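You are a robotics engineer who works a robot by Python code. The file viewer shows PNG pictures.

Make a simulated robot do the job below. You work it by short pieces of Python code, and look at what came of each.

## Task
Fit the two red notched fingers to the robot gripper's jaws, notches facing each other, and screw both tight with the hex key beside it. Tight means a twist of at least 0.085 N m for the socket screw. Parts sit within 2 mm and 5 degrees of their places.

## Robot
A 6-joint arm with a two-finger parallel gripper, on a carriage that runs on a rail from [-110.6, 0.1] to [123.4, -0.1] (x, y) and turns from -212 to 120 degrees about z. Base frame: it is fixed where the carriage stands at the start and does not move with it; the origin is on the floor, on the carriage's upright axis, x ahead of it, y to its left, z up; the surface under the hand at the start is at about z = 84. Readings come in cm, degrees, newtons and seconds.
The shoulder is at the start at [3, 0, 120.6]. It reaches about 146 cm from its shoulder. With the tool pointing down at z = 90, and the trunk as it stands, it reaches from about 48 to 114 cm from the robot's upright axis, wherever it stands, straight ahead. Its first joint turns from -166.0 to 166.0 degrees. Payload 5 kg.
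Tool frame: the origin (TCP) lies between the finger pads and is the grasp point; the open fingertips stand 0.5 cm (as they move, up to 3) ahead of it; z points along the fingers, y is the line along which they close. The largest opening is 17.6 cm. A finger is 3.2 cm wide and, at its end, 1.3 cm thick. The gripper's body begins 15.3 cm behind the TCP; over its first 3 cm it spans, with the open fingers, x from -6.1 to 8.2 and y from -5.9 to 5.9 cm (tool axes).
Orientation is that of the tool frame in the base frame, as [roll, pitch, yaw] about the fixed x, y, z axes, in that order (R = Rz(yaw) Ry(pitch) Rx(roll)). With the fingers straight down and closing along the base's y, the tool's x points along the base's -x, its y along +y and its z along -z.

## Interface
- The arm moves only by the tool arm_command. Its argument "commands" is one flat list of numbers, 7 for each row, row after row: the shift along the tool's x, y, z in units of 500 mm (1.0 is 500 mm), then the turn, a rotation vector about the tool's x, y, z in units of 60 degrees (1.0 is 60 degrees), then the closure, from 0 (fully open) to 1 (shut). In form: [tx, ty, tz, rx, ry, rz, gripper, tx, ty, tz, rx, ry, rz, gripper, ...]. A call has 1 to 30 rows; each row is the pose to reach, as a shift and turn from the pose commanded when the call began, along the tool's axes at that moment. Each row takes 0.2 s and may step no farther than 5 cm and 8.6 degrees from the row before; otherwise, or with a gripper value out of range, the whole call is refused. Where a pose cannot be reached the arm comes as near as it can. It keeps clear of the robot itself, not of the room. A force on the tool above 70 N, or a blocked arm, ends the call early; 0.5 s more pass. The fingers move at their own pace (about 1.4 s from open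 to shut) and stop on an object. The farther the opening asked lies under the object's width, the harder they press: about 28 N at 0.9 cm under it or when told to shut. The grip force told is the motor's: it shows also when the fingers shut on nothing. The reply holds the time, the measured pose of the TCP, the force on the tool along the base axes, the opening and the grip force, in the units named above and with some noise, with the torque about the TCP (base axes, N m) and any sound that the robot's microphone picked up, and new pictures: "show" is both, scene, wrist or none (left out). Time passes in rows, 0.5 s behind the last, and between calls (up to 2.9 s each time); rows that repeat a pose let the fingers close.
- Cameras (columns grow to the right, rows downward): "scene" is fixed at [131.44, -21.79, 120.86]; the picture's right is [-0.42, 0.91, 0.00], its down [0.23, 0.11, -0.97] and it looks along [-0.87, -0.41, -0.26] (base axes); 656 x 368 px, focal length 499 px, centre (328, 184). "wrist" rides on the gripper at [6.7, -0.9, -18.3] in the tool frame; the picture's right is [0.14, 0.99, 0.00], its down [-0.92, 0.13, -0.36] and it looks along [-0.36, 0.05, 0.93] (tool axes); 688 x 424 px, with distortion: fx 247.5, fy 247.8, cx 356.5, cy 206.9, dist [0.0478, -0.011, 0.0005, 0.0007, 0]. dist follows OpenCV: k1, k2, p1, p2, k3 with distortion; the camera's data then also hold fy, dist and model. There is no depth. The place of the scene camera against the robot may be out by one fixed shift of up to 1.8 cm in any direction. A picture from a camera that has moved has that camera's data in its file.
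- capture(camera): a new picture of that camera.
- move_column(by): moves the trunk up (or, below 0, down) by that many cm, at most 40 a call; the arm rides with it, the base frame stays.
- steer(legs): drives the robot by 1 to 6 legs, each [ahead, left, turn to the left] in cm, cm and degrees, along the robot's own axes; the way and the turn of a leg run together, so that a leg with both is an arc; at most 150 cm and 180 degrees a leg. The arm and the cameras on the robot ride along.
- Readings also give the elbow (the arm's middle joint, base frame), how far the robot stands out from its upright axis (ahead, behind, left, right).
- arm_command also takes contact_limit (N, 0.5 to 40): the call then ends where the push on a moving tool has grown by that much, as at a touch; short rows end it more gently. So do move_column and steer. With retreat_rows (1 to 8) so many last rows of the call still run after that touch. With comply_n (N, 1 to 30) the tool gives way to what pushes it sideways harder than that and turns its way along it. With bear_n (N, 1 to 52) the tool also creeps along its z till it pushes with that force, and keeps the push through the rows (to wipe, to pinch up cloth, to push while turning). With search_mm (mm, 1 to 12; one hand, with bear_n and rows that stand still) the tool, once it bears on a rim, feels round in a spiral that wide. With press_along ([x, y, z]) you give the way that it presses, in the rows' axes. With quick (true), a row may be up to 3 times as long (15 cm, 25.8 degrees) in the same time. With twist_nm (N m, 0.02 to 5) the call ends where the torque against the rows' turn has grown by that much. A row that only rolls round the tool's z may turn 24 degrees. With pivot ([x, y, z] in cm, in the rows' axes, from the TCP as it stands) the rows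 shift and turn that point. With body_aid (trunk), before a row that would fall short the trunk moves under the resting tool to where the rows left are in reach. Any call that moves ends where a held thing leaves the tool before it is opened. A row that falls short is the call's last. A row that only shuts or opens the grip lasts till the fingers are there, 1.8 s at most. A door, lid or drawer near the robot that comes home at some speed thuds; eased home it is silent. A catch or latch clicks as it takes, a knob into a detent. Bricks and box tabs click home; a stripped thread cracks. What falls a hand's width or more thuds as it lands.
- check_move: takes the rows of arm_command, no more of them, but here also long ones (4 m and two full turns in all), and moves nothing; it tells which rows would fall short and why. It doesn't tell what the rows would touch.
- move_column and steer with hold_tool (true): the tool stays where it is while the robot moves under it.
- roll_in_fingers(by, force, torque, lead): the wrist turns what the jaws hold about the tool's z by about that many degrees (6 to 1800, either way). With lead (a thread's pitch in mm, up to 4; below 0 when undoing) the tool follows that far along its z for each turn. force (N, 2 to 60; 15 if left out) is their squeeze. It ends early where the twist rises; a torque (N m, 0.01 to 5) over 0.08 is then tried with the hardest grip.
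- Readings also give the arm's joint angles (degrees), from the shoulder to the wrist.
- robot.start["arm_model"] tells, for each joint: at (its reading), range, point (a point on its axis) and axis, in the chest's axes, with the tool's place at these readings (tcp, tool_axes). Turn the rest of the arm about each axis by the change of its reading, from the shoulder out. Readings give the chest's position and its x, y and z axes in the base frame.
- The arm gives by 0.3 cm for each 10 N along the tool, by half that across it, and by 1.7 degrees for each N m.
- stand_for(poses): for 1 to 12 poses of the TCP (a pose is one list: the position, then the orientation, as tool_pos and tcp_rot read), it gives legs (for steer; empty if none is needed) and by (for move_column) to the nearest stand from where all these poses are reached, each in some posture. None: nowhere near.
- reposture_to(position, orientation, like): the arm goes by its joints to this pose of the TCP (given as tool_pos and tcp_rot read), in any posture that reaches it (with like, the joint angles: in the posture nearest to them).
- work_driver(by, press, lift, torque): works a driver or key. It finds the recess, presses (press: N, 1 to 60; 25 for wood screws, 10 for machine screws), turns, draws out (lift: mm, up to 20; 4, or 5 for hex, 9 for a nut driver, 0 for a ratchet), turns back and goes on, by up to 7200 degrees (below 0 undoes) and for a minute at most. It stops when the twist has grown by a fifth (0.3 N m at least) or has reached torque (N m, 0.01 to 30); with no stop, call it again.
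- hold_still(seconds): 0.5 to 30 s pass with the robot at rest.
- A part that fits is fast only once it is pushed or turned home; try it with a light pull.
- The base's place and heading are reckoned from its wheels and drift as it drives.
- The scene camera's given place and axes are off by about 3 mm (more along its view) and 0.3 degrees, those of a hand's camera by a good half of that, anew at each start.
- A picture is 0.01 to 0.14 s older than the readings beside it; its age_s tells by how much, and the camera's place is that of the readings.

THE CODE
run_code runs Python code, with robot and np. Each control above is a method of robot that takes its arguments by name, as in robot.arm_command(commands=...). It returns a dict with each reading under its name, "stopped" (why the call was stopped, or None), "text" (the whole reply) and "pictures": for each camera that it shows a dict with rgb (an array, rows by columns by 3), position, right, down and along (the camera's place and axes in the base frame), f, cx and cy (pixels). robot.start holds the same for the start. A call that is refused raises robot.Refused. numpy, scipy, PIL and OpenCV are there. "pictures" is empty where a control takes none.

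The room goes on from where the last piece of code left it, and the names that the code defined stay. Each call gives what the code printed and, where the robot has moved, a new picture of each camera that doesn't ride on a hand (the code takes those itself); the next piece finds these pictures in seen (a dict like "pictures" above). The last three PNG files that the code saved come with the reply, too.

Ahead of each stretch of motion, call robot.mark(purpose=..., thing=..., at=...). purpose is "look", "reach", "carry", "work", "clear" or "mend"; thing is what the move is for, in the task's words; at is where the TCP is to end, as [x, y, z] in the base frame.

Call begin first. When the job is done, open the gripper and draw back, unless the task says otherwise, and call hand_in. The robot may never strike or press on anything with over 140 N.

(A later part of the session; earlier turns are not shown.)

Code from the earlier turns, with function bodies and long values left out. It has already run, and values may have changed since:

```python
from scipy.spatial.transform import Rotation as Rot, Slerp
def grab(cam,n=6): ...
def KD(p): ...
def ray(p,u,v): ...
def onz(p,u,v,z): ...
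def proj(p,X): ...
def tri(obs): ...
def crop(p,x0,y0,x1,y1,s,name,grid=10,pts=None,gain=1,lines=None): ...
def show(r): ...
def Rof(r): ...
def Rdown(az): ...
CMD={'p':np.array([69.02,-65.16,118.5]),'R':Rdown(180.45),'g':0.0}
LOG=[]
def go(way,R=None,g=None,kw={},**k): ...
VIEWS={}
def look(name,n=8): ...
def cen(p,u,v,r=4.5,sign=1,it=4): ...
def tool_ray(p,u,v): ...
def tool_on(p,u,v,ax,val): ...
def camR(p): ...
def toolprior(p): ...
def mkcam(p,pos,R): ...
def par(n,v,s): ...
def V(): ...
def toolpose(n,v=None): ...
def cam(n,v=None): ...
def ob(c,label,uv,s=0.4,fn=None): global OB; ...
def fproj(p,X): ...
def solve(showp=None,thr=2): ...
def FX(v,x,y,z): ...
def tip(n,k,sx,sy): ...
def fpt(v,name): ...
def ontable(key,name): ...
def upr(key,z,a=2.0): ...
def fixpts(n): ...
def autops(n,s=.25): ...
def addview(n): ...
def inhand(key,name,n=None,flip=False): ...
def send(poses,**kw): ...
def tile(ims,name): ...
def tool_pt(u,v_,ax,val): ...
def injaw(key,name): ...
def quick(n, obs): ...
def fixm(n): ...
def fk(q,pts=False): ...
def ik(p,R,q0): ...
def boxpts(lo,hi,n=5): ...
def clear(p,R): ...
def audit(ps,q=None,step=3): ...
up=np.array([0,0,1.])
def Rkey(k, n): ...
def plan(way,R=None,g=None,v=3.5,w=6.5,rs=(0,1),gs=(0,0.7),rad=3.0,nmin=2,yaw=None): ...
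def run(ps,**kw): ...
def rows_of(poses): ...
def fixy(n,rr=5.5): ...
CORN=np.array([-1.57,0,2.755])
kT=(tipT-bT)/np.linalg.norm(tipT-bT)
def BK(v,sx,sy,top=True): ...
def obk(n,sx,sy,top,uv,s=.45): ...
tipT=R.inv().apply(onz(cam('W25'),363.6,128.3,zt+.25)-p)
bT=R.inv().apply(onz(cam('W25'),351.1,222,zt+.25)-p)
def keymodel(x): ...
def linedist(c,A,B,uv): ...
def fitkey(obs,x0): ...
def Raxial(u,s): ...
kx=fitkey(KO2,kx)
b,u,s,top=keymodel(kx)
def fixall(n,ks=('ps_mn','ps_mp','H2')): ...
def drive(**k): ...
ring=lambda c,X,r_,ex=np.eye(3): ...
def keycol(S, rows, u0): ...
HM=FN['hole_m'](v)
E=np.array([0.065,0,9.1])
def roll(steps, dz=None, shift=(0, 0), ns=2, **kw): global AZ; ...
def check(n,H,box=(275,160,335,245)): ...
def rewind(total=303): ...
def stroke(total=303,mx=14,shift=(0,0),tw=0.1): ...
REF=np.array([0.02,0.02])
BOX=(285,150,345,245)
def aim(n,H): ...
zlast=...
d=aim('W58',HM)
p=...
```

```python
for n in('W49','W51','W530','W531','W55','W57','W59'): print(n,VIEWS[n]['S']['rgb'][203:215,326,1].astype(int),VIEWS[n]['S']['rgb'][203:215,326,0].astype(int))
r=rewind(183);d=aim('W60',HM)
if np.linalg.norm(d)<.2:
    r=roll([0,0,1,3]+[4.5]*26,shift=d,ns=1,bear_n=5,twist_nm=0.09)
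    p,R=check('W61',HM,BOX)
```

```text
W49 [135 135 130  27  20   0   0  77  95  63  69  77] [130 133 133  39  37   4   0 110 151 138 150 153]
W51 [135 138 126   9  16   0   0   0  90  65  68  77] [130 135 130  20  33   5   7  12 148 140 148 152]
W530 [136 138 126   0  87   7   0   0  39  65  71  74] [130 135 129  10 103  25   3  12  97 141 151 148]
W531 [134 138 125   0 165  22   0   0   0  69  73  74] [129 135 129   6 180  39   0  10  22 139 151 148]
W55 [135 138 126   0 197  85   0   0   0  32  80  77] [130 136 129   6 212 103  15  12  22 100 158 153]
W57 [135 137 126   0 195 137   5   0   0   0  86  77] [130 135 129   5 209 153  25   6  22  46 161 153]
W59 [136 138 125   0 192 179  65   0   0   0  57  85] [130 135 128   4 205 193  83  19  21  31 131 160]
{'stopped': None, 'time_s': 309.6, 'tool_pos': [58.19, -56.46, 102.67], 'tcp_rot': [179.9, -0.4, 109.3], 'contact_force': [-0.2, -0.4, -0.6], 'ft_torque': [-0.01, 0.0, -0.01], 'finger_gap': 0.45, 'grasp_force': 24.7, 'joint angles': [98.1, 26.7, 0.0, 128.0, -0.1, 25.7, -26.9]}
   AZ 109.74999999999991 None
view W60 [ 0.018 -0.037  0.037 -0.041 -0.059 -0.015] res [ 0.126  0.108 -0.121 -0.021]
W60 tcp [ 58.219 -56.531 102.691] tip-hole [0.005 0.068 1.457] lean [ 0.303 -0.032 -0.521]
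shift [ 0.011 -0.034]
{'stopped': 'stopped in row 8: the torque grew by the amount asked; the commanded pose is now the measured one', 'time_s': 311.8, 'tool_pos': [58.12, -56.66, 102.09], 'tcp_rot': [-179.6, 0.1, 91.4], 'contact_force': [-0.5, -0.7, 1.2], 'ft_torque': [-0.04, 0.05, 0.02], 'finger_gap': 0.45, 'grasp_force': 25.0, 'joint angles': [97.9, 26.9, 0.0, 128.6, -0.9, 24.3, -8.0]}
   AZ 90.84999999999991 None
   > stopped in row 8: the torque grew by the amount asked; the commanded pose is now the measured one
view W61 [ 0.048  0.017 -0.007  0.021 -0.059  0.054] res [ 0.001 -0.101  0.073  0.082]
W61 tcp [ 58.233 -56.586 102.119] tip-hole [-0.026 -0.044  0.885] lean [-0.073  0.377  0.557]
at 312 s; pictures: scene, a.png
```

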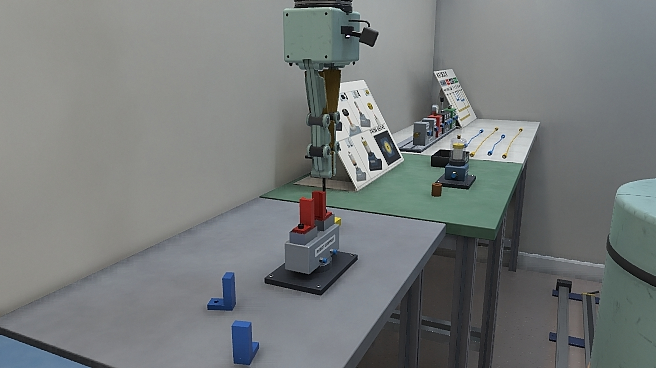

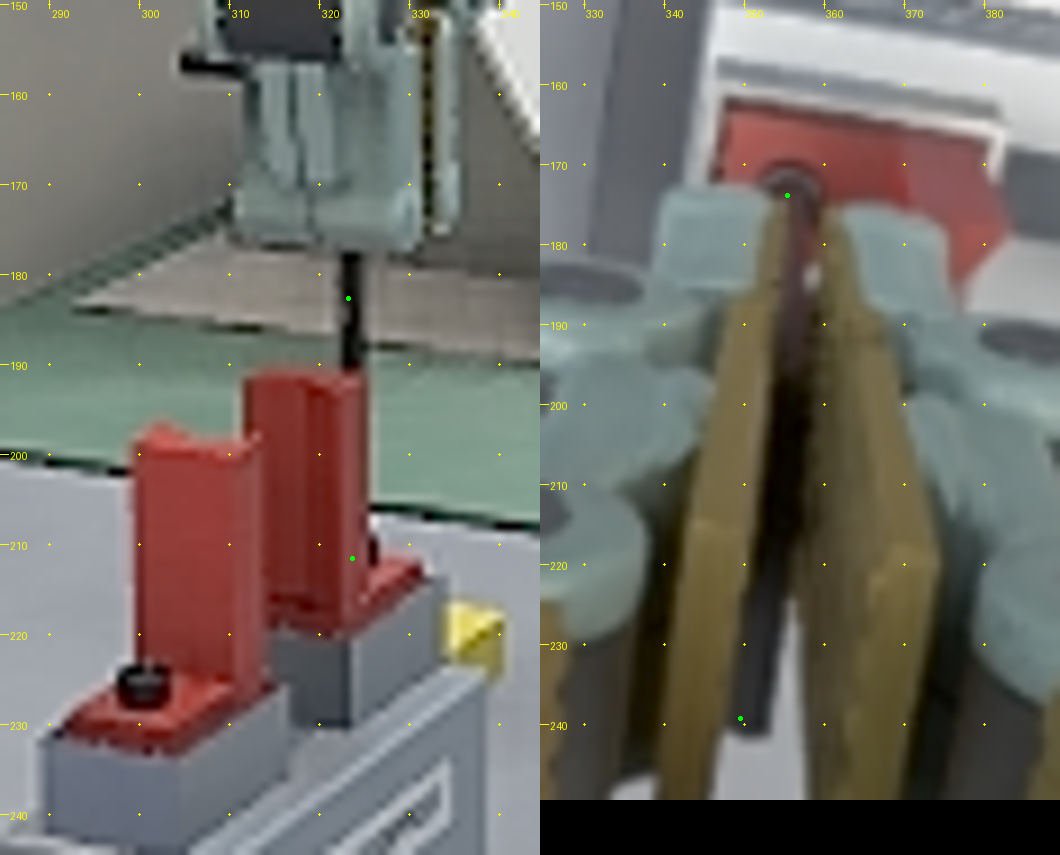

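```python
AZ=91.4
r=roll([0]+[1]*24,bear_n=5,twist_nm=0.14)
p,R=check('W62',HM,BOX)
```

```text
{'stopped': 'stopped in row 10: the torque grew by the amount asked; the commanded pose is now the measured one', 'time_s': 316.2, 'tool_pos': [58.18, -56.58, 102.12], 'tcp_rot': [-179.6, 0.5, 82.9], 'contact_force': [-0.3, 0.2, 1.2], 'ft_torque': [-0.07, 0.03, 0.09], 'finger_gap': 0.5, 'grasp_force': 24.8, 'joint angles': [98.0, 26.8, 0.0, 128.9, -0.9, 23.7, 0.4]}
   AZ 83.0 None
   > stopped in row 10: the torque grew by the amount asked; the commanded pose is now the measured one
view W62 [ 0.046 -0.008 -0.04  -0.025 -0.04  -0.022] res [-0.148 -0.011  0.219 -0.001]
W62 tcp [ 58.193 -56.497 102.11 ] tip-hole [-0.063 -0.015  0.876] lean [-0.454  0.418 -0.092]
at 316 s; pictures: scene, a.png
```

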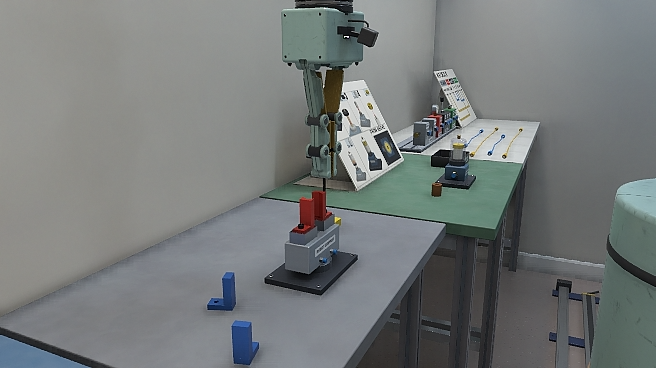

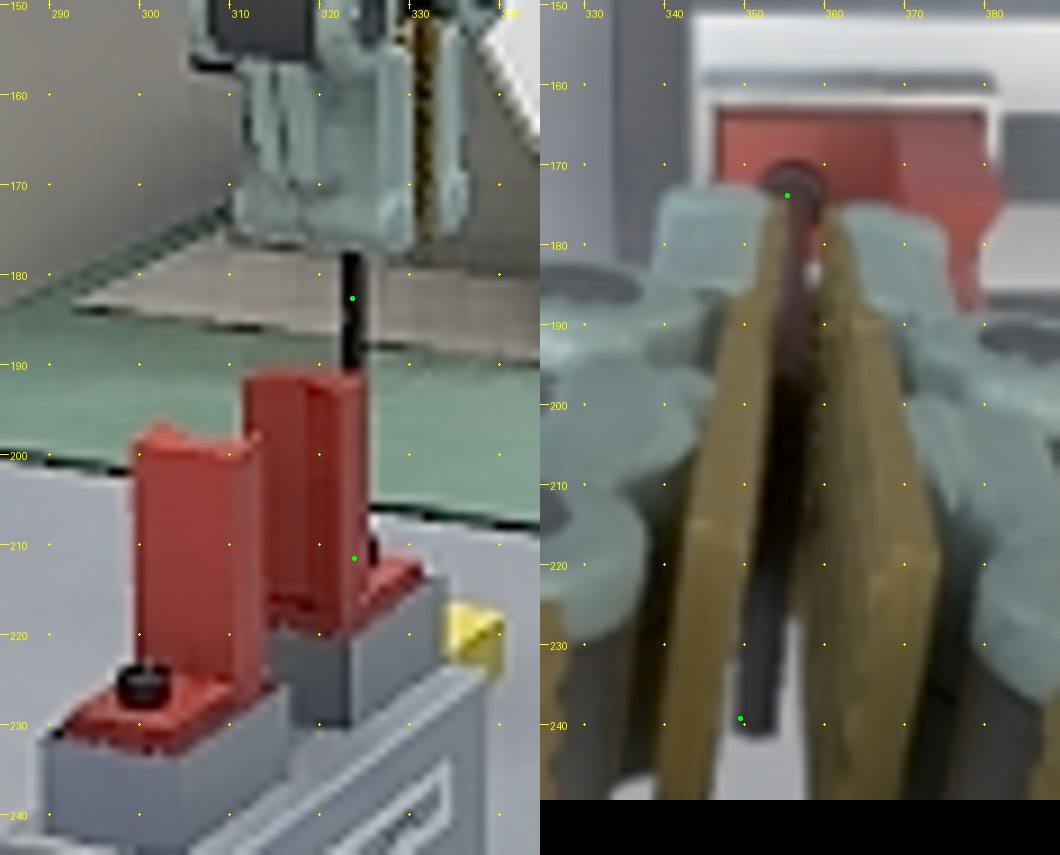

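```python
free=[l[1]['ft_torque'][2] for l in LOG if abs(l[1]['contact_force'][2])<1.3 and l[1]['stopped'] is None and l[1]['finger_gap']<.5]
print('free',np.mean(free),np.std(free),len(free))
T=[]
for i in range(4):
    h=robot.hold_still(seconds=0.5);T.append(h['ft_torque'][2]);print(h['ft_torque'],h['finger_gap'],h['tcp_rot'],h['mean force'])
print(np.mean(T))
```

```text
free 0.008125 0.022698774746668596 16
[-0.07, 0.06, 0.13] 0.5 [-179.6, 0.4, 82.9] [-0.32, -0.86, 0.07]
[-0.06, 0.05, 0.13] 0.5 [-179.6, 0.4, 82.9] [-0.02, -0.49, -0.09]
[-0.05, 0.02, 0.12] 0.5 [-179.6, 0.4, 82.9] [-0.15, -0.37, 0.05]
[-0.08, 0.02, 0.1] 0.5 [-179.6, 0.4, 82.9] [-0.44, -0.63, -0.48]
0.12
at 318 s; pictures: scene
```

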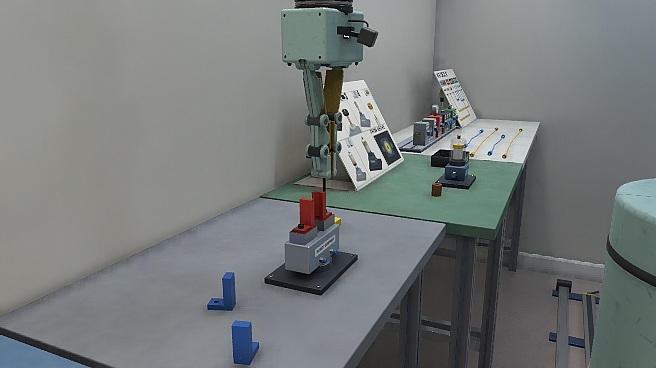

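```python
p,R=toolpose('W62');CMD.update(p=np.array([58.2,-56.54,102.11]),R=Rdown(82.9),g=1.0);sv=dict(CMD);p0=CMD['p'].copy()
H1=V()['H1'];t=np.array([H1[0],H1[1],95.05])-Rdown(69).apply([E[0],0,0])
robot.mark(purpose='carry',thing='hex key',at=[t[0],t[1],93.8])
pre=[(p0,Rdown(86.4),1.0),(p0+[0,0,.3],Rdown(86.4),1.0),(p0+[0,0,.9],Rdown(86.4),1.0)]
CMD.update(p=pre[-1][0],R=pre[-1][1])
ps=pre+plan([p0+[-.3,0,3],p0+[-6,-1.5,3],t+[0,0,4],t],Rdown(69),v=3,rad=3,rs=(.1,.85));CMD.update(sv)
print([(p+R.apply(E)).round(1) for p,R,g in ps])
r=run(ps);AZ=69
W63=look('W63');p,R=fixall('W63');print('tip-hole',p+R.apply(E)-H1,(R*CMD['R'].inv()).as_rotvec(degrees=True))
crop(W63,325,145,395,245,10,'a.png',gain=1.3,pts=list(fproj(cam('T'),[E]))+list(fproj(cam('W63'),H1)))
crop(W63,440,0,688,150,5,'b.png',gain=1.3,grid=50)
```

```text
[array([ 58.2, -56.5,  93. ]), array([ 58.2, -56.5,  93.3]), array([ 58.2, -56.5,  93.9]), array([ 58.1, -56.5,  94.5]), array([ 57.2, -56.7,  95.7]), array([ 54.6, -57.3,  96. ]), array([ 52. , -58.2,  95.6]), array([ 49.6, -59.2,  94.5]), array([ 47.4, -60.3,  93.2]), array([ 45.1, -61.3,  91.9]), array([ 42.9, -62.4,  90.5]), array([ 41.7, -62.9,  88.2]), array([ 41.7, -63. ,  86.5]), array([ 41.7, -63. ,  86. ])]
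{'stopped': None, 'time_s': 321.5, 'tool_pos': [41.68, -62.94, 95.32], 'tcp_rot': [-179.7, 0.4, 69.0], 'contact_force': [0.0, -0.3, 0.3], 'ft_torque': [-0.01, 0.03, 0.01], 'finger_gap': 0.48, 'grasp_force': 24.6, 'joint angles': [111.3, 37.6, 0.0, 117.2, -0.7, 24.7, 0.8]}
  cmd [ 41.629 -63.014  95.05 ] meas-cmd [0.051 0.074 0.27 ] [-0.266  0.423 -0.001]
view W63 [-0.038 -0.049 -0.029 -0.064  0.065 -0.029] res [-0.026  0.098 -0.067  0.031  0.062 -0.063]
tip-hole [-0.027 -0.011  0.711] [-0.371  0.481 -0.025]
at 321 s; pictures: scene, a.png, b.png
```

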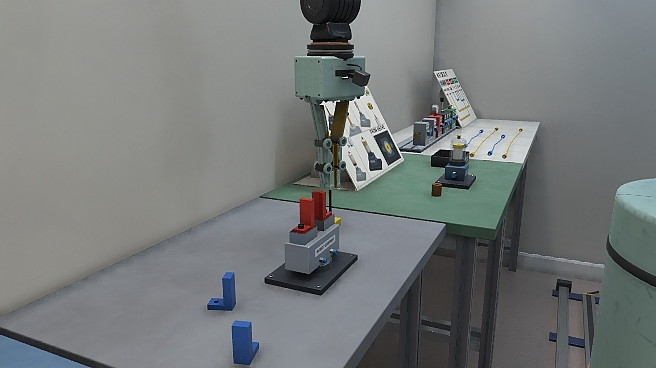

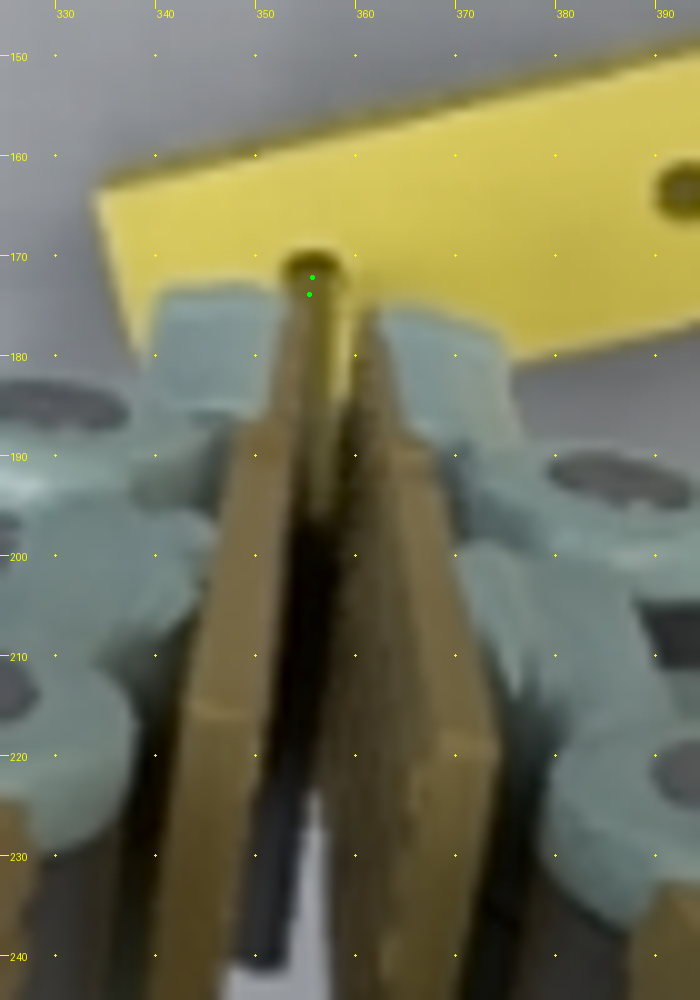

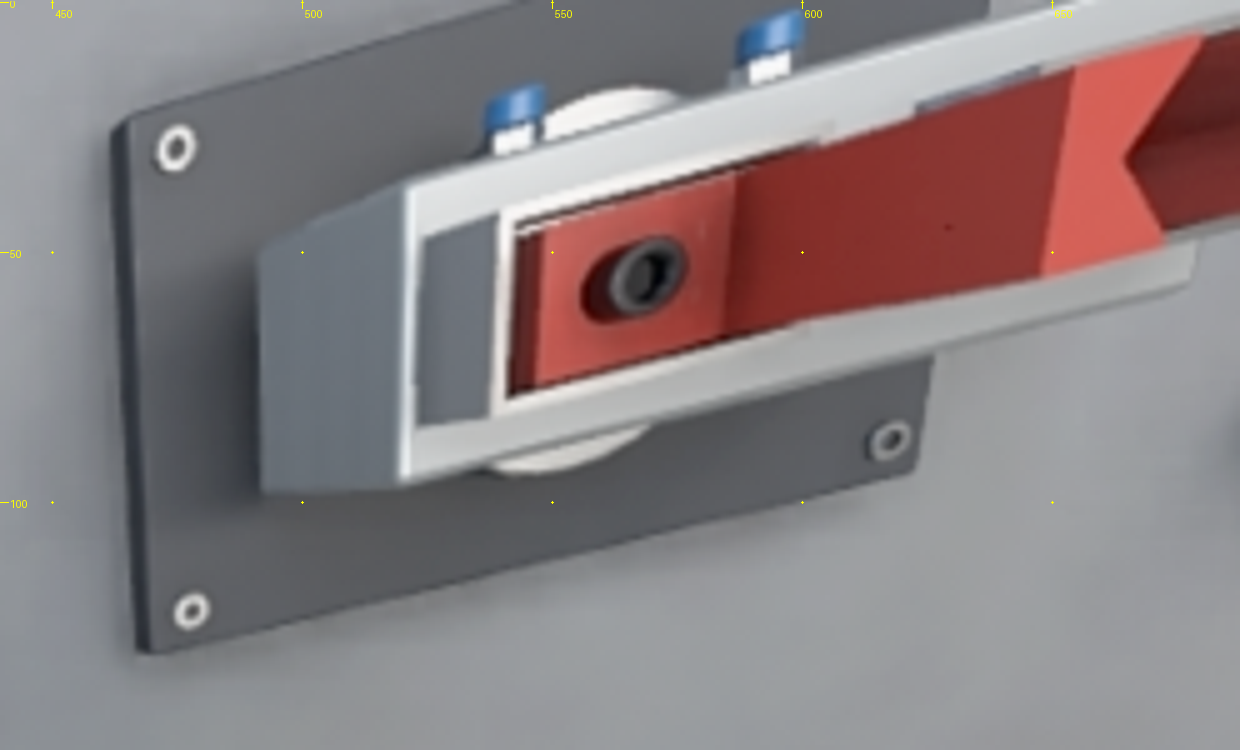

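```python
r=go([CMD['p']+[.02,.01,-1.8]],v=0.3,kw=dict(contact_limit=3))
if r['tool_pos'][2]<93.95:
    robot.mark(purpose='clear',thing='hex key',at=list(CMD['p']))
    r=send([(CMD['p'],CMD['R'],.88)])
W64=look('W64');S64=grab('scene',10);p,R=fixall('W64');print(p)
crop(W64,325,155,395,265,9,'a.png',gain=1.3,pts=list(fproj(cam('W64'),[b,top,top+3.33*s])))
crop(S64,300,150,355,230,12,'c.png',pts=fproj(cam('S'),[b,b+2*u,top,top+3.33*s]))
```

```text
{'stopped': "stopped in row 9: the force on the tool changed by as much as was asked; the commanded pose now lies on the row's line, as far along as the tool got", 'time_s': 323.7, 'tool_pos': [41.62, -63.06, 93.63], 'tcp_rot': [-179.8, 0.3, 69.0], 'contact_force': [0.9, 1.1, 0.2], 'ft_torque': [-0.03, -0.02, -0.01], 'finger_gap': 0.48, 'grasp_force': 25.0, 'joint angles': [111.4, 39.0, 0.0, 117.2, -0.6, 23.5, 0.6]}
  cmd [ 41.645 -63.007  93.631] meas-cmd [-0.025 -0.053 -0.001] [-0.208  0.294 -0.001]
time_s: 323.7
tool_pos: [41.62, -63.06, 93.63]
tcp_rot: [-179.8, 0.3, 69.0]
contact_force: [0.9, 1.1, 0.2]
ft_torque: [-0.03, -0.02, -0.01]
finger_gap: 0.48
grasp_force: 25.0
joint angles: [111.4, 39.0, 0.0, 117.2, -0.6, 23.5, 0.6]
elbow: [50.21, -41.44, 168.32]
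joints allow a turn about the tool's z of: [170.0, -170.0]
trunk travel left (down, up): [-17.3, 17.7]
robot x, y, heading: [62.73, -0.37, 0.5]
stands out: [83.6, 196.6, 33.0, 69.6]
chest position: [62.8, 0.05, 120.52]
chest axes: [[1.0, 0.0074, 0.0], [-0.0074, 1.0, -0.0001], [0.0, 0.0001, 1.0]]
stopped in row 9: the force on the tool changed by as much as was asked; the commanded pose now lies on the row's line, as far along as the tool got
{'stopped': None, 'time_s': 324.4, 'tool_pos': [41.49, -63.14, 93.79], 'tcp_rot': [-179.7, 0.4, 69.0], 'contact_force': [0.3, -0.4, 0.2], 'ft_torque': [-0.05, -0.05, 0.02], 'finger_gap': 2.09, 'grasp_force': 0.0, 'joint angles': [111.4, 38.9, 0.0, 117.4, -0.6, 23.3, 0.5]}
  cmd [ 41.645 -63.007  93.631] meas-cmd [-0.155 -0.133  0.159] [-0.266  0.423 -0.001]
view W64 [ 0.028  0.028  0.01   0.017 -0.042 -0.001] res [ 0.097  0.163 -0.067 -0.07   0.018 -0.138]
[ 41.496 -62.99   93.663]
at 324 s; pictures: scene, a.png, c.png
```

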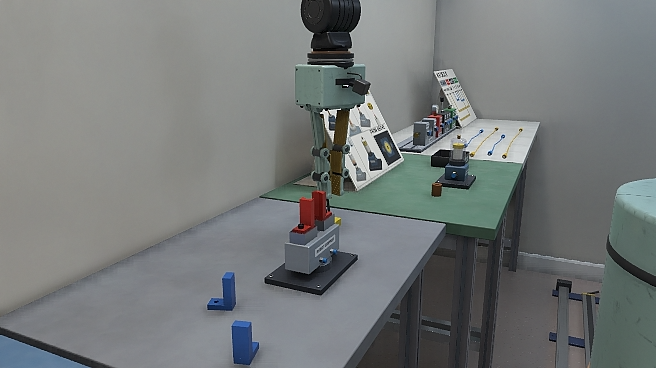

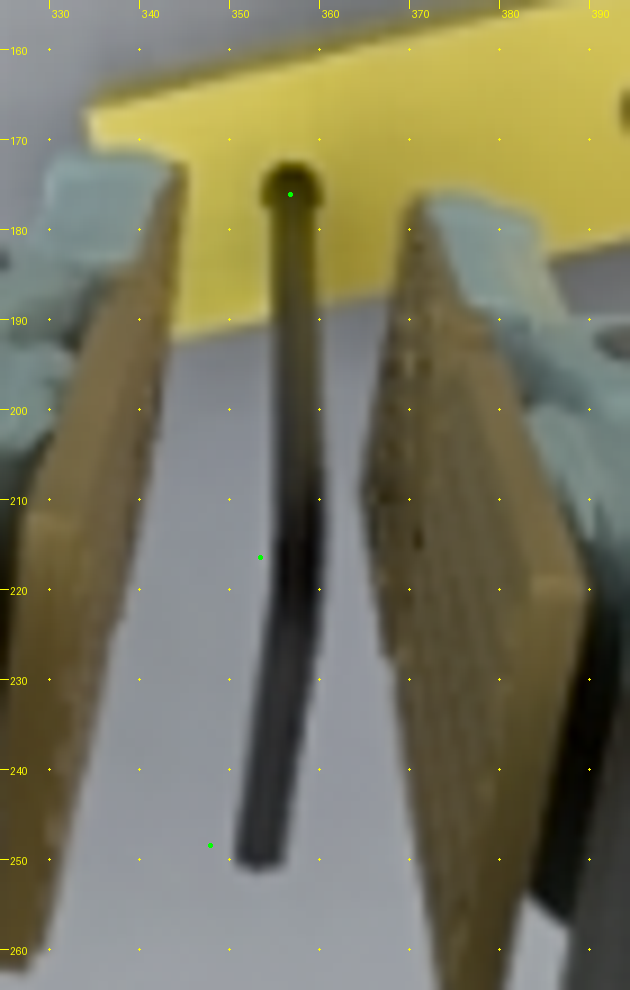

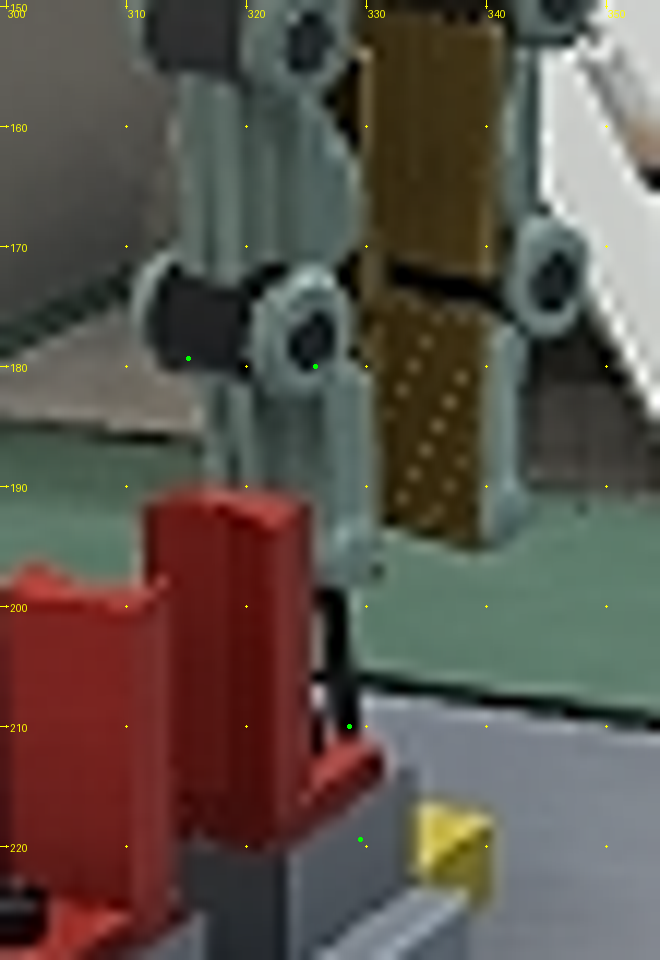

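```python
v=V()
KO3=[('W64','long',(357.2,182),.3),('W64','long',(357.7,208),.25),('W64','short',(357.2,224),.25),('W64','end',(353.3,250.9),.3),('S','long',(327.3,200),.35),('S','long',(328.3,209),.35)]
kx=fitkey(KO3,kx);b,u,s,top=keymodel(kx)
def sidepose(b,u,s,top):
    n=np.cross(u,s);R=Rkey(-u,n);return top-2.2*u-0.36*n-R.apply(CORN),R,n
Ps,Rs,n=sidepose(b,u,s,top);print(Ps,n,np.degrees(np.arctan2(n[1],n[0])))
ps4=plan([CMD['p']+[0,0,7.5],Ps+3.4*n+[0,0,8.3],Ps+3.3*n+[0,0,.3],Ps+1.2*n],Rs,0.86,rs=(0.2,0.78),w=8,v=2.6,rad=2,gs=(0.3,1));q=audit(ps4+[(Ps,Rs,1)],step=2)
FING=np.r_[boxpts([-1.6,1.1,-1],[1.6,2.5,3.05],6),boxpts([-1.6,-2.5,-1],[1.6,-1.1,3.05],6)]
KP=np.r_[np.linspace(b,top,20),np.linspace(top,top+3.3*s,10)]
dk=[float(round(np.linalg.norm((p+R.apply(FING))[:,None]-KP,axis=2).min(),1)) for p,R,g in ps4];print(dk)
print(robot.check_move(commands=rows_of(ps4+[(Ps,Rs,.86)]))['text'])
```

```text
res [ 0.1  0.1  0.2  1.2 -0.3  0.1 -0.1  0.  -0.2  0.7  0.4] sd [0.023 0.027 0.005 0.016 0.01  0.113]
base [ 41.646 -63.002  85.524] up [-0.023 -0.145  0.989] lean 8.422082145443083 to -99.0443072408591 short az -109.76579867147953 bend [ 41.449 -64.244  94.018] 8.585913059594139
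[ 44.065 -64.725  90.972] [ 0.941 -0.338 -0.028] -19.765798671479534
0 [ 41.6 -63.   94.1] [111.  39.   0. 117.  -0.  24.   0.]
2 [ 41.6 -63.   98.2] [111.  35.   0. 116.  -0.  28.   0.]
4 [ 42.2 -63.3 100.6] [106.  32.   0. 120. -25.  23.  38.]
6 [ 43.5 -64.  100.5] [ 99.  33.   0. 123. -56.  27.  83.]
8 [ 44.8 -64.6 100. ] [ 92.  37.   0. 122. -68.  38. 112.]
10 [ 46.1 -65.3  99.5] [ 86.  42.   0. 119. -68.  51. 128.]
12 [ 47.  -65.8  98.5] [ 83.  49.   0. 113. -65.  64. 139.]
14 [ 47.2 -65.9  97. ] [ 82.  56.   0. 106. -61.  76. 149.]
16 [ 47.2 -65.9  94.1] [ 82.  64.   0.  98. -57.  86. 156.]
18 [ 45.7 -65.3  91. ] [ 83.  66.   0.  98. -59.  85. 158.]
20 [ 44.1 -64.7  91. ] [ 84.  66.   0. 100. -60.  84. 159.]
21 rows; clearances {'fixture': 5.6, 'wall': 2.8, 'bench': 2.4, 'sign': 13.0, 'filter': 20.4, 'blue': 5.6, 'plate': 6.6}
[0.9, 0.9, 1.4, 2.9, 3.6, 3.8, 3.8, 3.8, 3.9, 4.0, 4.2, 4.3, 4.2, 4.1, 3.7, 3.3, 2.7, 2.6, 1.5, 1.2]
every row is in reach
at 324 s; pictures: scene
```

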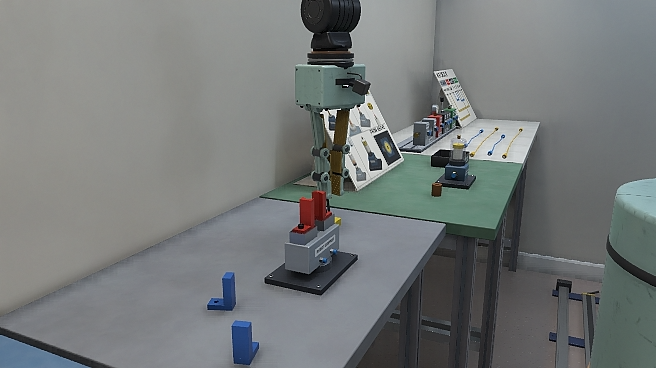

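```python
robot.mark(purpose='reach',thing='hex key',at=list(Ps))
r=run(ps4)
W65=look('W65');S65=grab('scene',10)
crop(W65,310,100,420,250,7,'a.png',gain=1.3,pts=list(fproj(cam('W65'),[b,top,top+3.33*s,v['H2'],BK(v,1,-1),BK(v,-1,-1)])))
crop(S65,300,160,355,230,14,'c.png',pts=fproj(cam('S'),[b,b+2*u,top,top+3.33*s]))
```

```text
{'stopped': None, 'time_s': 328.9, 'tool_pos': [44.97, -65.3, 91.04], 'tcp_rot': [-148.0, 74.9, 11.3], 'contact_force': [0.8, 0.4, 0.1], 'ft_torque': [-0.02, -0.04, -0.02], 'finger_gap': 2.48, 'grasp_force': 0.1, 'joint angles': [83.6, 66.3, 0.0, 98.7, -59.4, 84.7, 158.6]}
  cmd [ 45.194 -65.13   90.939] meas-cmd [-0.224 -0.17   0.101] [-0.142  0.596  0.266]
at 329 s; pictures: scene, a.png, c.png
```

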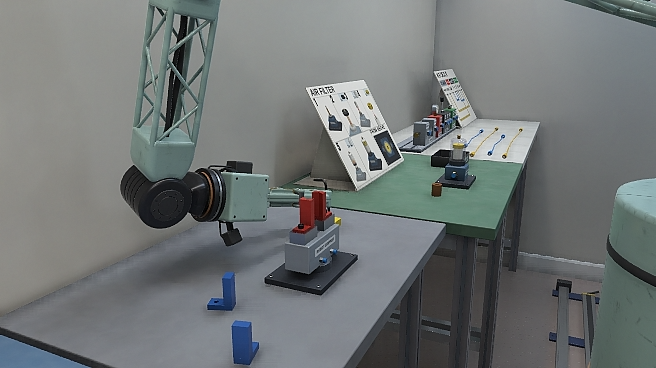

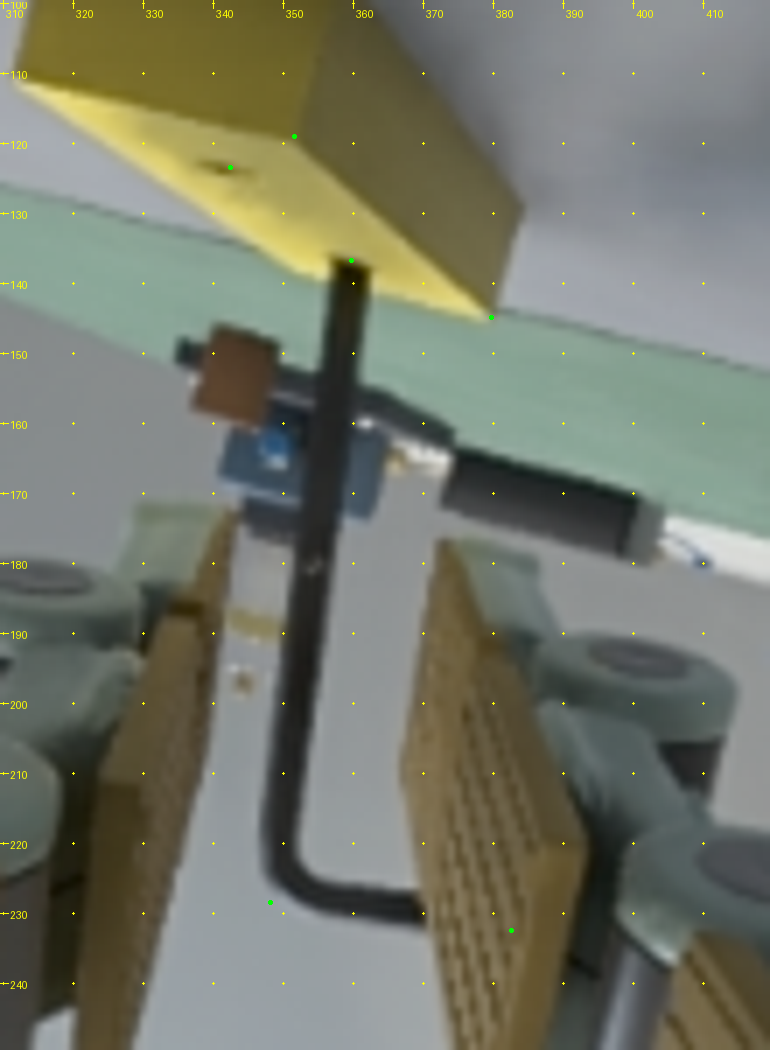

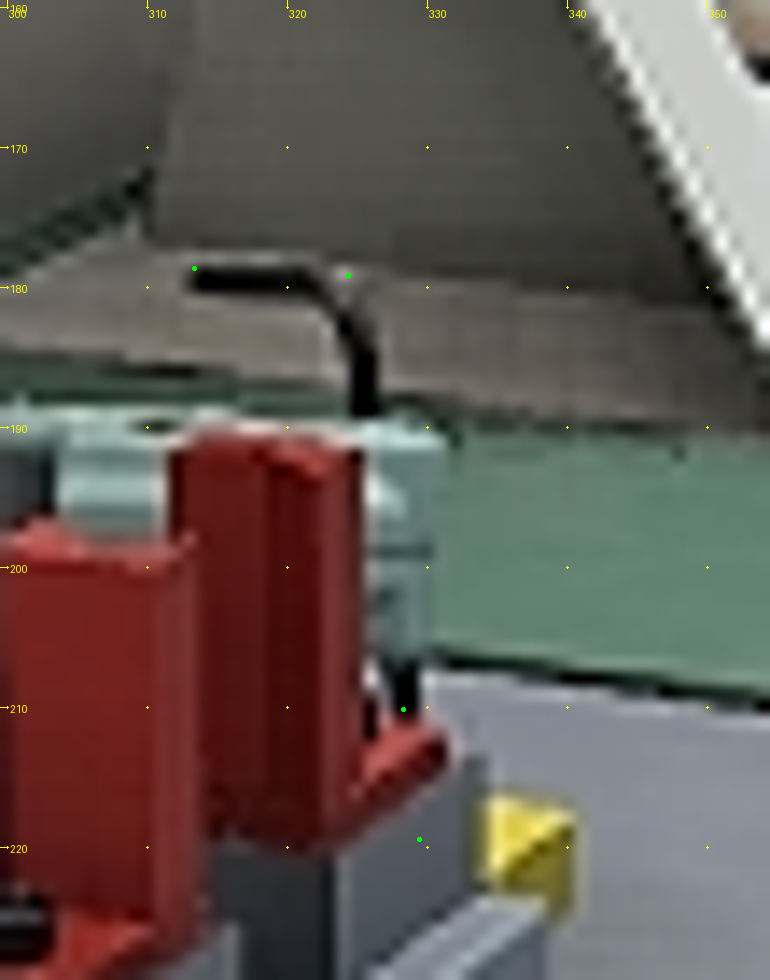

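```python
p,R=quick('W65',[(v['H2'],(342,123.6),.35),(BK(v,1,-1),(351.5,119.2),.4),(BK(v,-1,-1),(379.8,145.5),.4),(BK(v,1,1),(311.2,110.8),.4)])
KO4=KO3+[('W65','bend',(348.5,227.1),.3),('W65','long',(359.1,142),.25),('W65','long',(351.9,200),.25),('S','bend',(324.7,180),.4),('S','long',(325.5,187),.3),('S','end',(313,179.4),.5)]
kx=fitkey(KO4,kx);b,u,s,top=keymodel(kx);Ps,Rs,n=sidepose(b,u,s,top)
dp=p-CMD['p'];dR=R*CMD['R'].inv();print('offset',dp,dR.as_rotvec(degrees=True),'goal',Ps,(Rs*R.inv()).as_rotvec(degrees=True))
ps=plan([Ps-dp],dR.inv()*Rs,0.915,v=.5,gs=(0,1))
r=send(ps)
W66=look('W66');p,R=toolpose('W66');print('key in tool',R.inv().apply(np.array([b,top-2.2*u,top])-p))
q=R.inv().apply(top-2.2*u-p)
if abs(q[1])<.25 and 2.15<q[2]<2.55:
    r=send([(CMD['p'],CMD['R'],0.99)])
W67=look('W67');S67=grab('scene',10)
crop(W67,310,100,420,250,7,'a.png',gain=1.3,pts=fproj(cam('T'),[tipT,bT]))
crop(S67,300,160,355,230,14,'c.png',pts=fproj(cam('S'),[b,b+2*u,top,top+3.33*s]))
```

```text
view W65 [ 0.027 -0.    -0.026 -0.029 -0.039 -0.012] res [ 0.436  0.289  0.027  0.322 -0.058 -0.298 -0.503 -0.542]
res [ 0.   0.   0.   0.6 -0.3 -0.1 -0.5  0.4 -2.4  0.9  0.4  0.5  1.5  0.2
  0.5 -0.8 -0.7  0.6  0.6 -0.3] sd [0.022 0.019 0.004 0.004 0.01  0.023]
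base [ 41.645 -63.005  85.524] up [-0.024 -0.147  0.989] lean 8.562637866787854 to -99.24061954136573 short az -109.53087781977969 bend [ 41.442 -64.251  93.906] 8.475524791467123
offset [-0.165 -0.112  0.029] [-0.207  0.514  0.2  ] goal [ 44.065 -64.714  90.863] [ 0.337 -0.599  0.03 ]
{'stopped': None, 'time_s': 330.0, 'tool_pos': [44.12, -64.66, 91.01], 'tcp_rot': [-147.7, 74.4, 11.6], 'contact_force': [0.0, 0.3, 0.4], 'ft_torque': [-0.02, -0.05, 0.06], 'finger_gap': 1.49, 'grasp_force': 0.1, 'joint angles': [84.2, 65.9, 0.0, 99.9, -60.0, 83.8, 158.8]}
  cmd [ 44.23  -64.602  90.833] meas-cmd [-0.11  -0.058  0.177] [-0.302  0.72   0.246]
key in tool [[ 4.618  0.206  4.098]
 [-1.447  0.231  2.487]
 [-3.573  0.239  1.922]]
{'stopped': None, 'time_s': 330.8, 'tool_pos': [44.08, -64.66, 91.07], 'tcp_rot': [-147.6, 74.2, 11.9], 'contact_force': [-1.2, -0.2, 0.9], 'ft_torque': [-0.04, 0.04, 0.03], 'finger_gap': 0.63, 'grasp_force': 26.5, 'joint angles': [84.2, 65.8, 0.0, 99.8, -60.0, 83.7, 158.6]}
  cmd [ 44.23  -64.602  90.833] meas-cmd [-0.15  -0.058  0.237] [-0.236  0.529  0.45 ]
at 331 s; pictures: scene, a.png, c.png
```

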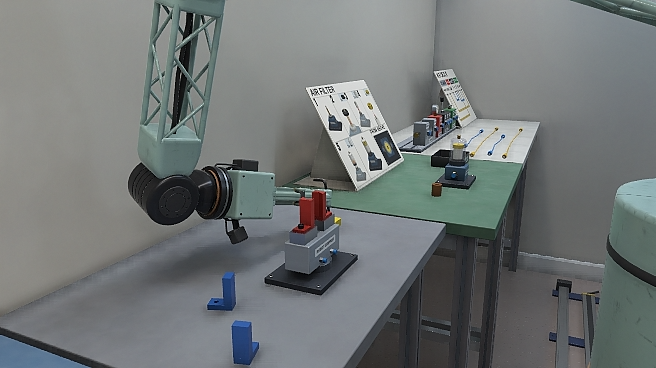

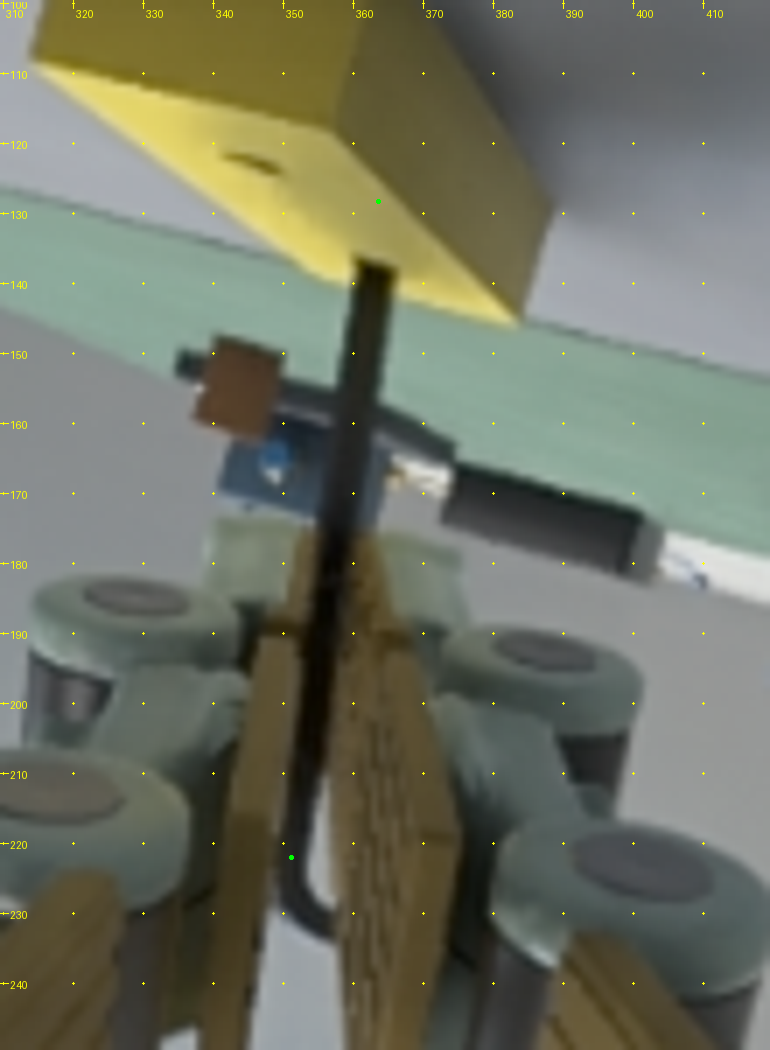

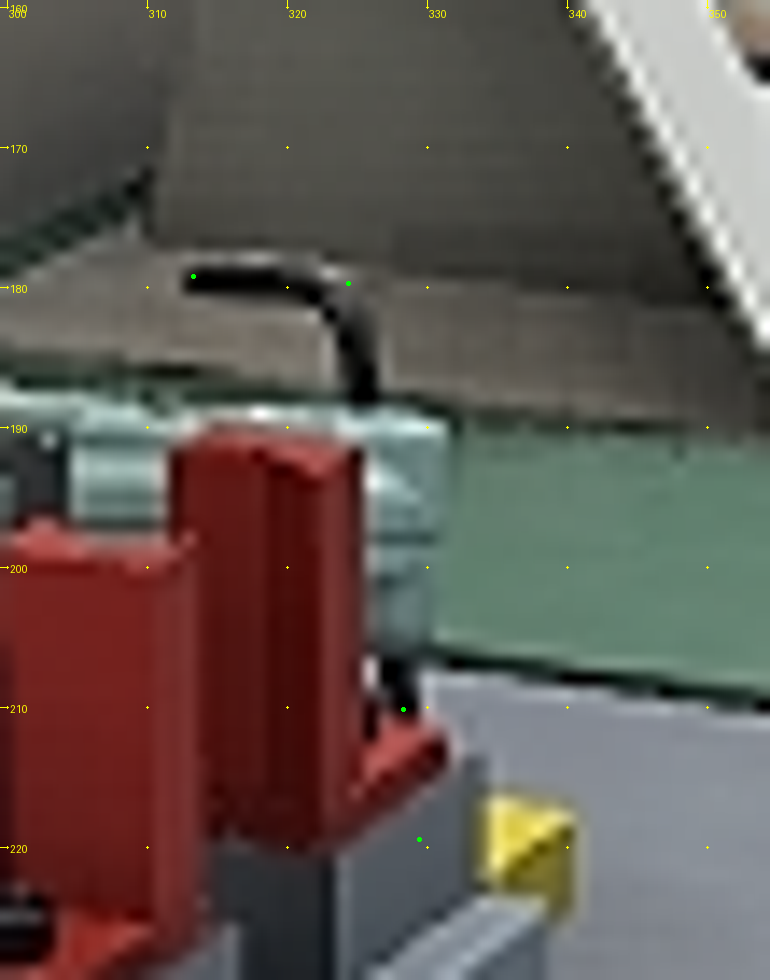

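```python
v=V();kb0=v['kb'].copy();kd0=v['ktip']-v['kb'];kd0[2]=0;kd0/=np.linalg.norm(kd0)
Rh=Rot.from_rotvec([.1,-.4,0],degrees=True)*Rkey(kd0,up);bendT=np.array([-3.57,0,1.92]);Phome=kb0-Rkey(kd0,up).apply(bendT);print(Phome)
sv=dict(CMD);p0=CMD['p'].copy()
pre=[(p0+u*h,CMD['R'],.99) for h in(.25,.7,1.3)];CMD['p']=pre[-1][0]
ps5=pre+plan([p0+u*4.5,[40,-62,97],Phome+[0,-1,9],Phome+[0,0,.6]],Rh,None,rs=(0.06,0.82),w=6.8,v=2.6,rad=4);CMD.update(sv);q=audit(ps5)
print('tip',[float(round((p+R.apply(tipT))[2],1)) for p,R,g in ps5])
cl=min(clear(p,R)['fixture'] for p,R,g in ps5);txt=robot.check_move(commands=rows_of(ps5))['text'];print(txt)
if cl>3.5 and txt.startswith('every'):
    robot.mark(purpose='carry',thing='hex key',at=list(Phome))
    r=run(ps5)
    W68=look('W68');S68=grab('scene',10);p,R=fixy('W68')
    KT=np.array([bendT,bendT+9.29*kT,bendT+[0,3.33,0]]);print(p+R.apply(KT),p+R.apply(CORN))
    crop(W68,320,110,410,250,7,'a.png',gain=1.4,pts=fproj(cam('T'),KT))
    crop(S68,370,190,440,250,12,'c.png',pts=fproj(cam('S'),p+R.apply(KT)))
```

```text
[ 37.047 -48.21   86.976]
0 [ 44.2 -64.6  91.1] [ 84.  66.   0. 100. -59.  84. 158.]
3 [ 44.2 -64.9  92.6] [ 84.  64.   0. 100. -59.  84. 157.]
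6 [ 41.8 -63.4  96.3] [ 87.  56.   0. 106. -59.  74. 153.]
9 [ 39.8 -60.3  96.8] [ 94.  46.   0. 115. -56.  55. 145.]
12 [ 38.8 -56.7  96.6] [103.  38.   0. 121. -47.  36. 129.]
15 [ 37.9 -53.1  96.3] [114.  34.   0. 125. -17.  24.  90.]
18 [ 37.2 -49.5  94.4] [127.  36.   0. 126.  25.  27.  37.]
21 [ 37.  -48.3  88.1] [129.  42.   0. 127.  35.  23.  25.]
22 [ 37.  -48.2  87.6] [129.  43.   0. 127.  36.  23.  24.]
23 rows; clearances {'fixture': 5.1, 'wall': 3.5, 'bench': 2.7, 'sign': 11.6, 'filter': 9.2, 'blue': 6.0, 'plate': 6.8}
tip [84.9, 85.4, 86.0, 86.5, 88.0, 89.4, 89.7, 89.8, 89.9, 90.0, 90.1, 90.3, 90.4, 90.7, 91.1, 91.5, 91.9, 92.0, 91.4, 89.3, 86.9, 85.4, 84.9]
every row is in reach
{'stopped': None, 'time_s': 335.8, 'tool_pos': [36.85, -48.44, 87.56], 'tcp_rot': [-180.0, -14.9, -6.6], 'contact_force': [-0.1, 0.6, -0.5], 'ft_torque': [-0.02, -0.03, 0.03], 'finger_gap': 0.59, 'grasp_force': 26.4, 'joint angles': [128.8, 42.8, 0.0, 126.5, 34.8, 22.5, 24.6]}
  cmd [ 37.047 -48.21   87.576] meas-cmd [-0.197 -0.23  -0.016] [-0.089  0.499  0.169]
view W68 [ 0.019 -0.045  0.039 -0.054 -0.03  -0.007] res [ 0.015  0.008  0.05  -0.026]
[[ 33.909 -48.045  84.822]
 [ 43.138 -49.113  84.832]
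 [ 33.527 -51.353  84.822]] [ 36.043 -48.292  84.531]
at 336 s; pictures: scene, a.png, c.png
```

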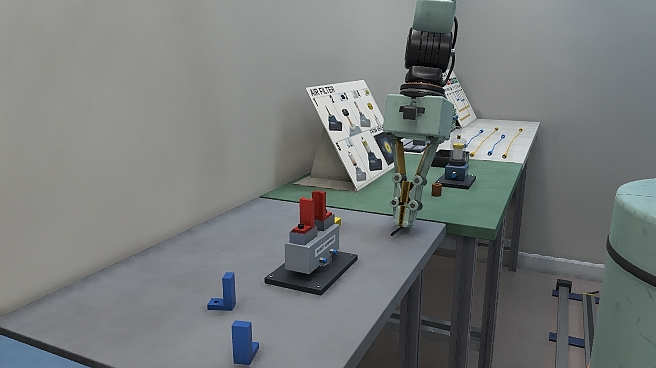

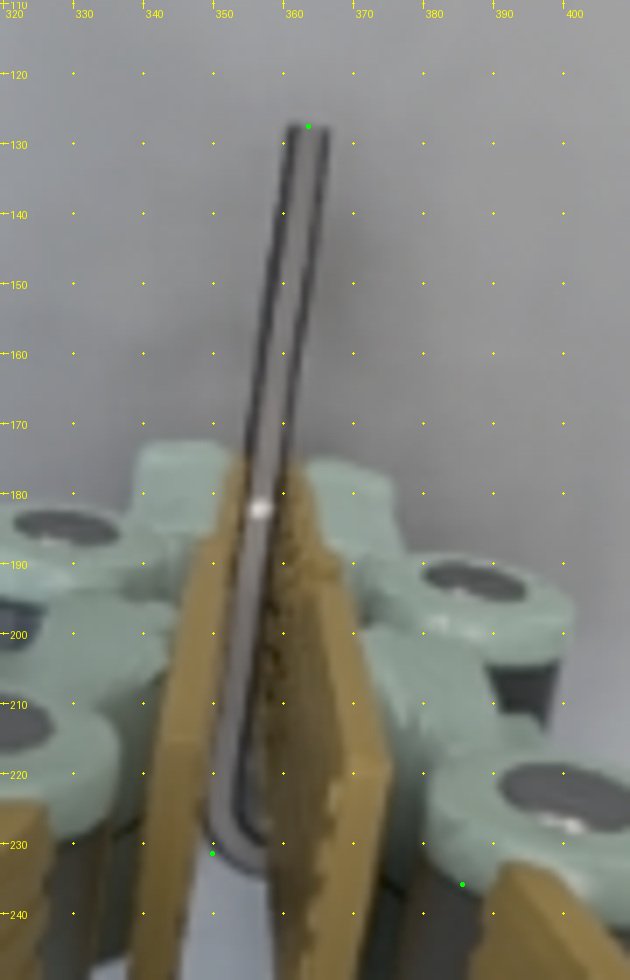

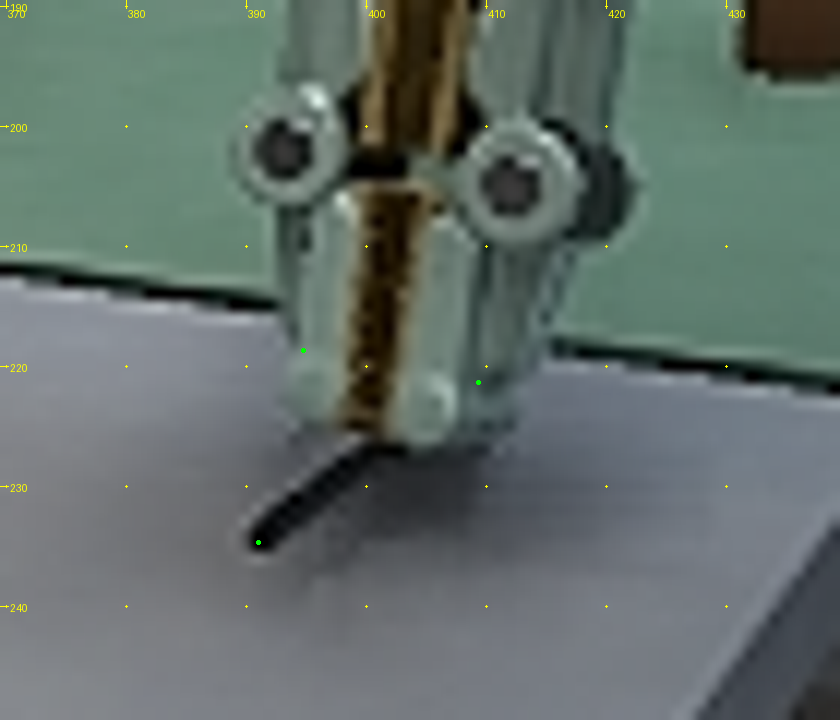

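```python
r=go([CMD['p']+[.12,.12,-.3],CMD['p']+[.12,.12,-.8]],v=0.25,rad=.1,kw=dict(contact_limit=3))
robot.mark(purpose='clear',thing='hex key',at=[51,-54,110])
r=send([(CMD['p']+[0,0,.05],CMD['R'],.915)])
r=run(plan([CMD['p']+[0,0,14],[51,-54,110]],Rdown(-7),0.0,rs=(.12,.9),gs=(.2,1),rad=7,v=3.5))
W69=look('W69');S69=grab('scene',10)
crop(W69,0,0,688,424,2,'a.png',grid=50)
c=fproj(cam('W69'),FX(V(),0,0,92))[0].astype(int)
crop(W69,c[0]-55,max(0,c[1]-75),c[0]+55,c[1]+75,7,'b.png',grid=10)
crop(S69,255,180,420,300,8,'c.png',grid=0)
```

```text
{'stopped': "stopped in row 5: the force on the tool changed by as much as was asked; the commanded pose now lies on the row's line, as far along as the tool got", 'time_s': 337.4, 'tool_pos': [36.98, -48.18, 86.97], 'tcp_rot': [-180.0, -14.8, -6.6], 'contact_force': [0.6, 0.2, -0.1], 'ft_torque': [-0.03, 0.04, 0.05], 'finger_gap': 0.59, 'grasp_force': 26.2, 'joint angles': [128.8, 43.3, 0.0, 126.8, 35.8, 21.8, 23.5]}
  cmd [ 37.167 -48.09   86.97 ] meas-cmd [-0.187 -0.09   0.   ] [-0.077  0.598  0.169]
time_s: 337.4
tool_pos: [36.98, -48.18, 86.97]
tcp_rot: [-180.0, -14.8, -6.6]
contact_force: [0.6, 0.2, -0.1]
ft_torque: [-0.03, 0.04, 0.05]
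finger_gap: 0.59
grasp_force: 26.2
joint angles: [128.8, 43.3, 0.0, 126.8, 35.8, 21.8, 23.5]
elbow: [36.48, -37.26, 164.88]
joints allow a turn about the tool's z of: [150.0, -190.0]
trunk travel left (down, up): [-17.3, 17.7]
robot x, y, heading: [62.73, -0.37, 0.5]
stands out: [83.6, 196.6, 33.0, 53.9]
chest position: [62.79, 0.05, 120.52]
chest axes: [[1.0, 0.0073, 0.0], [-0.0073, 1.0, 0.0], [0.0, 0.0, 1.0]]
stopped in row 5: the force on the tool changed by as much as was asked; the commanded pose now lies on the row's line, as far along as the tool got
{'stopped': None, 'time_s': 338.1, 'tool_pos': [36.88, -48.11, 87.15], 'tcp_rot': [180.0, -14.8, -6.5], 'contact_force': [-0.4, -0.3, 1.4], 'ft_torque': [0.01, -0.01, 0.0], 'finger_gap': 1.49, 'grasp_force': 0.0, 'joint angles': [128.8, 43.2, 0.0, 126.8, 35.8, 21.8, 23.5]}
  cmd [ 37.167 -48.09   87.02 ] meas-cmd [-0.287 -0.02   0.13 ] [-0.078  0.598  0.269]
{'stopped': None, 'time_s': 340.9, 'tool_pos': [51.15, -54.03, 110.07], 'tcp_rot': [179.7, 0.8, -6.9], 'contact_force': [0.8, -0.2, -0.1], 'ft_torque': [-0.01, 0.02, 0.01], 'finger_gap': 17.6, 'grasp_force': 0.0, 'joint angles': [105.3, 19.7, 0.0, 127.0, -1.3, 32.9, 83.1]}
  cmd [ 51. -54. 110.] meas-cmd [ 0.15 -0.03  0.07] [-0.201  0.83   0.102]
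at 341 s; pictures: scene, a.png, b.png, c.png
```

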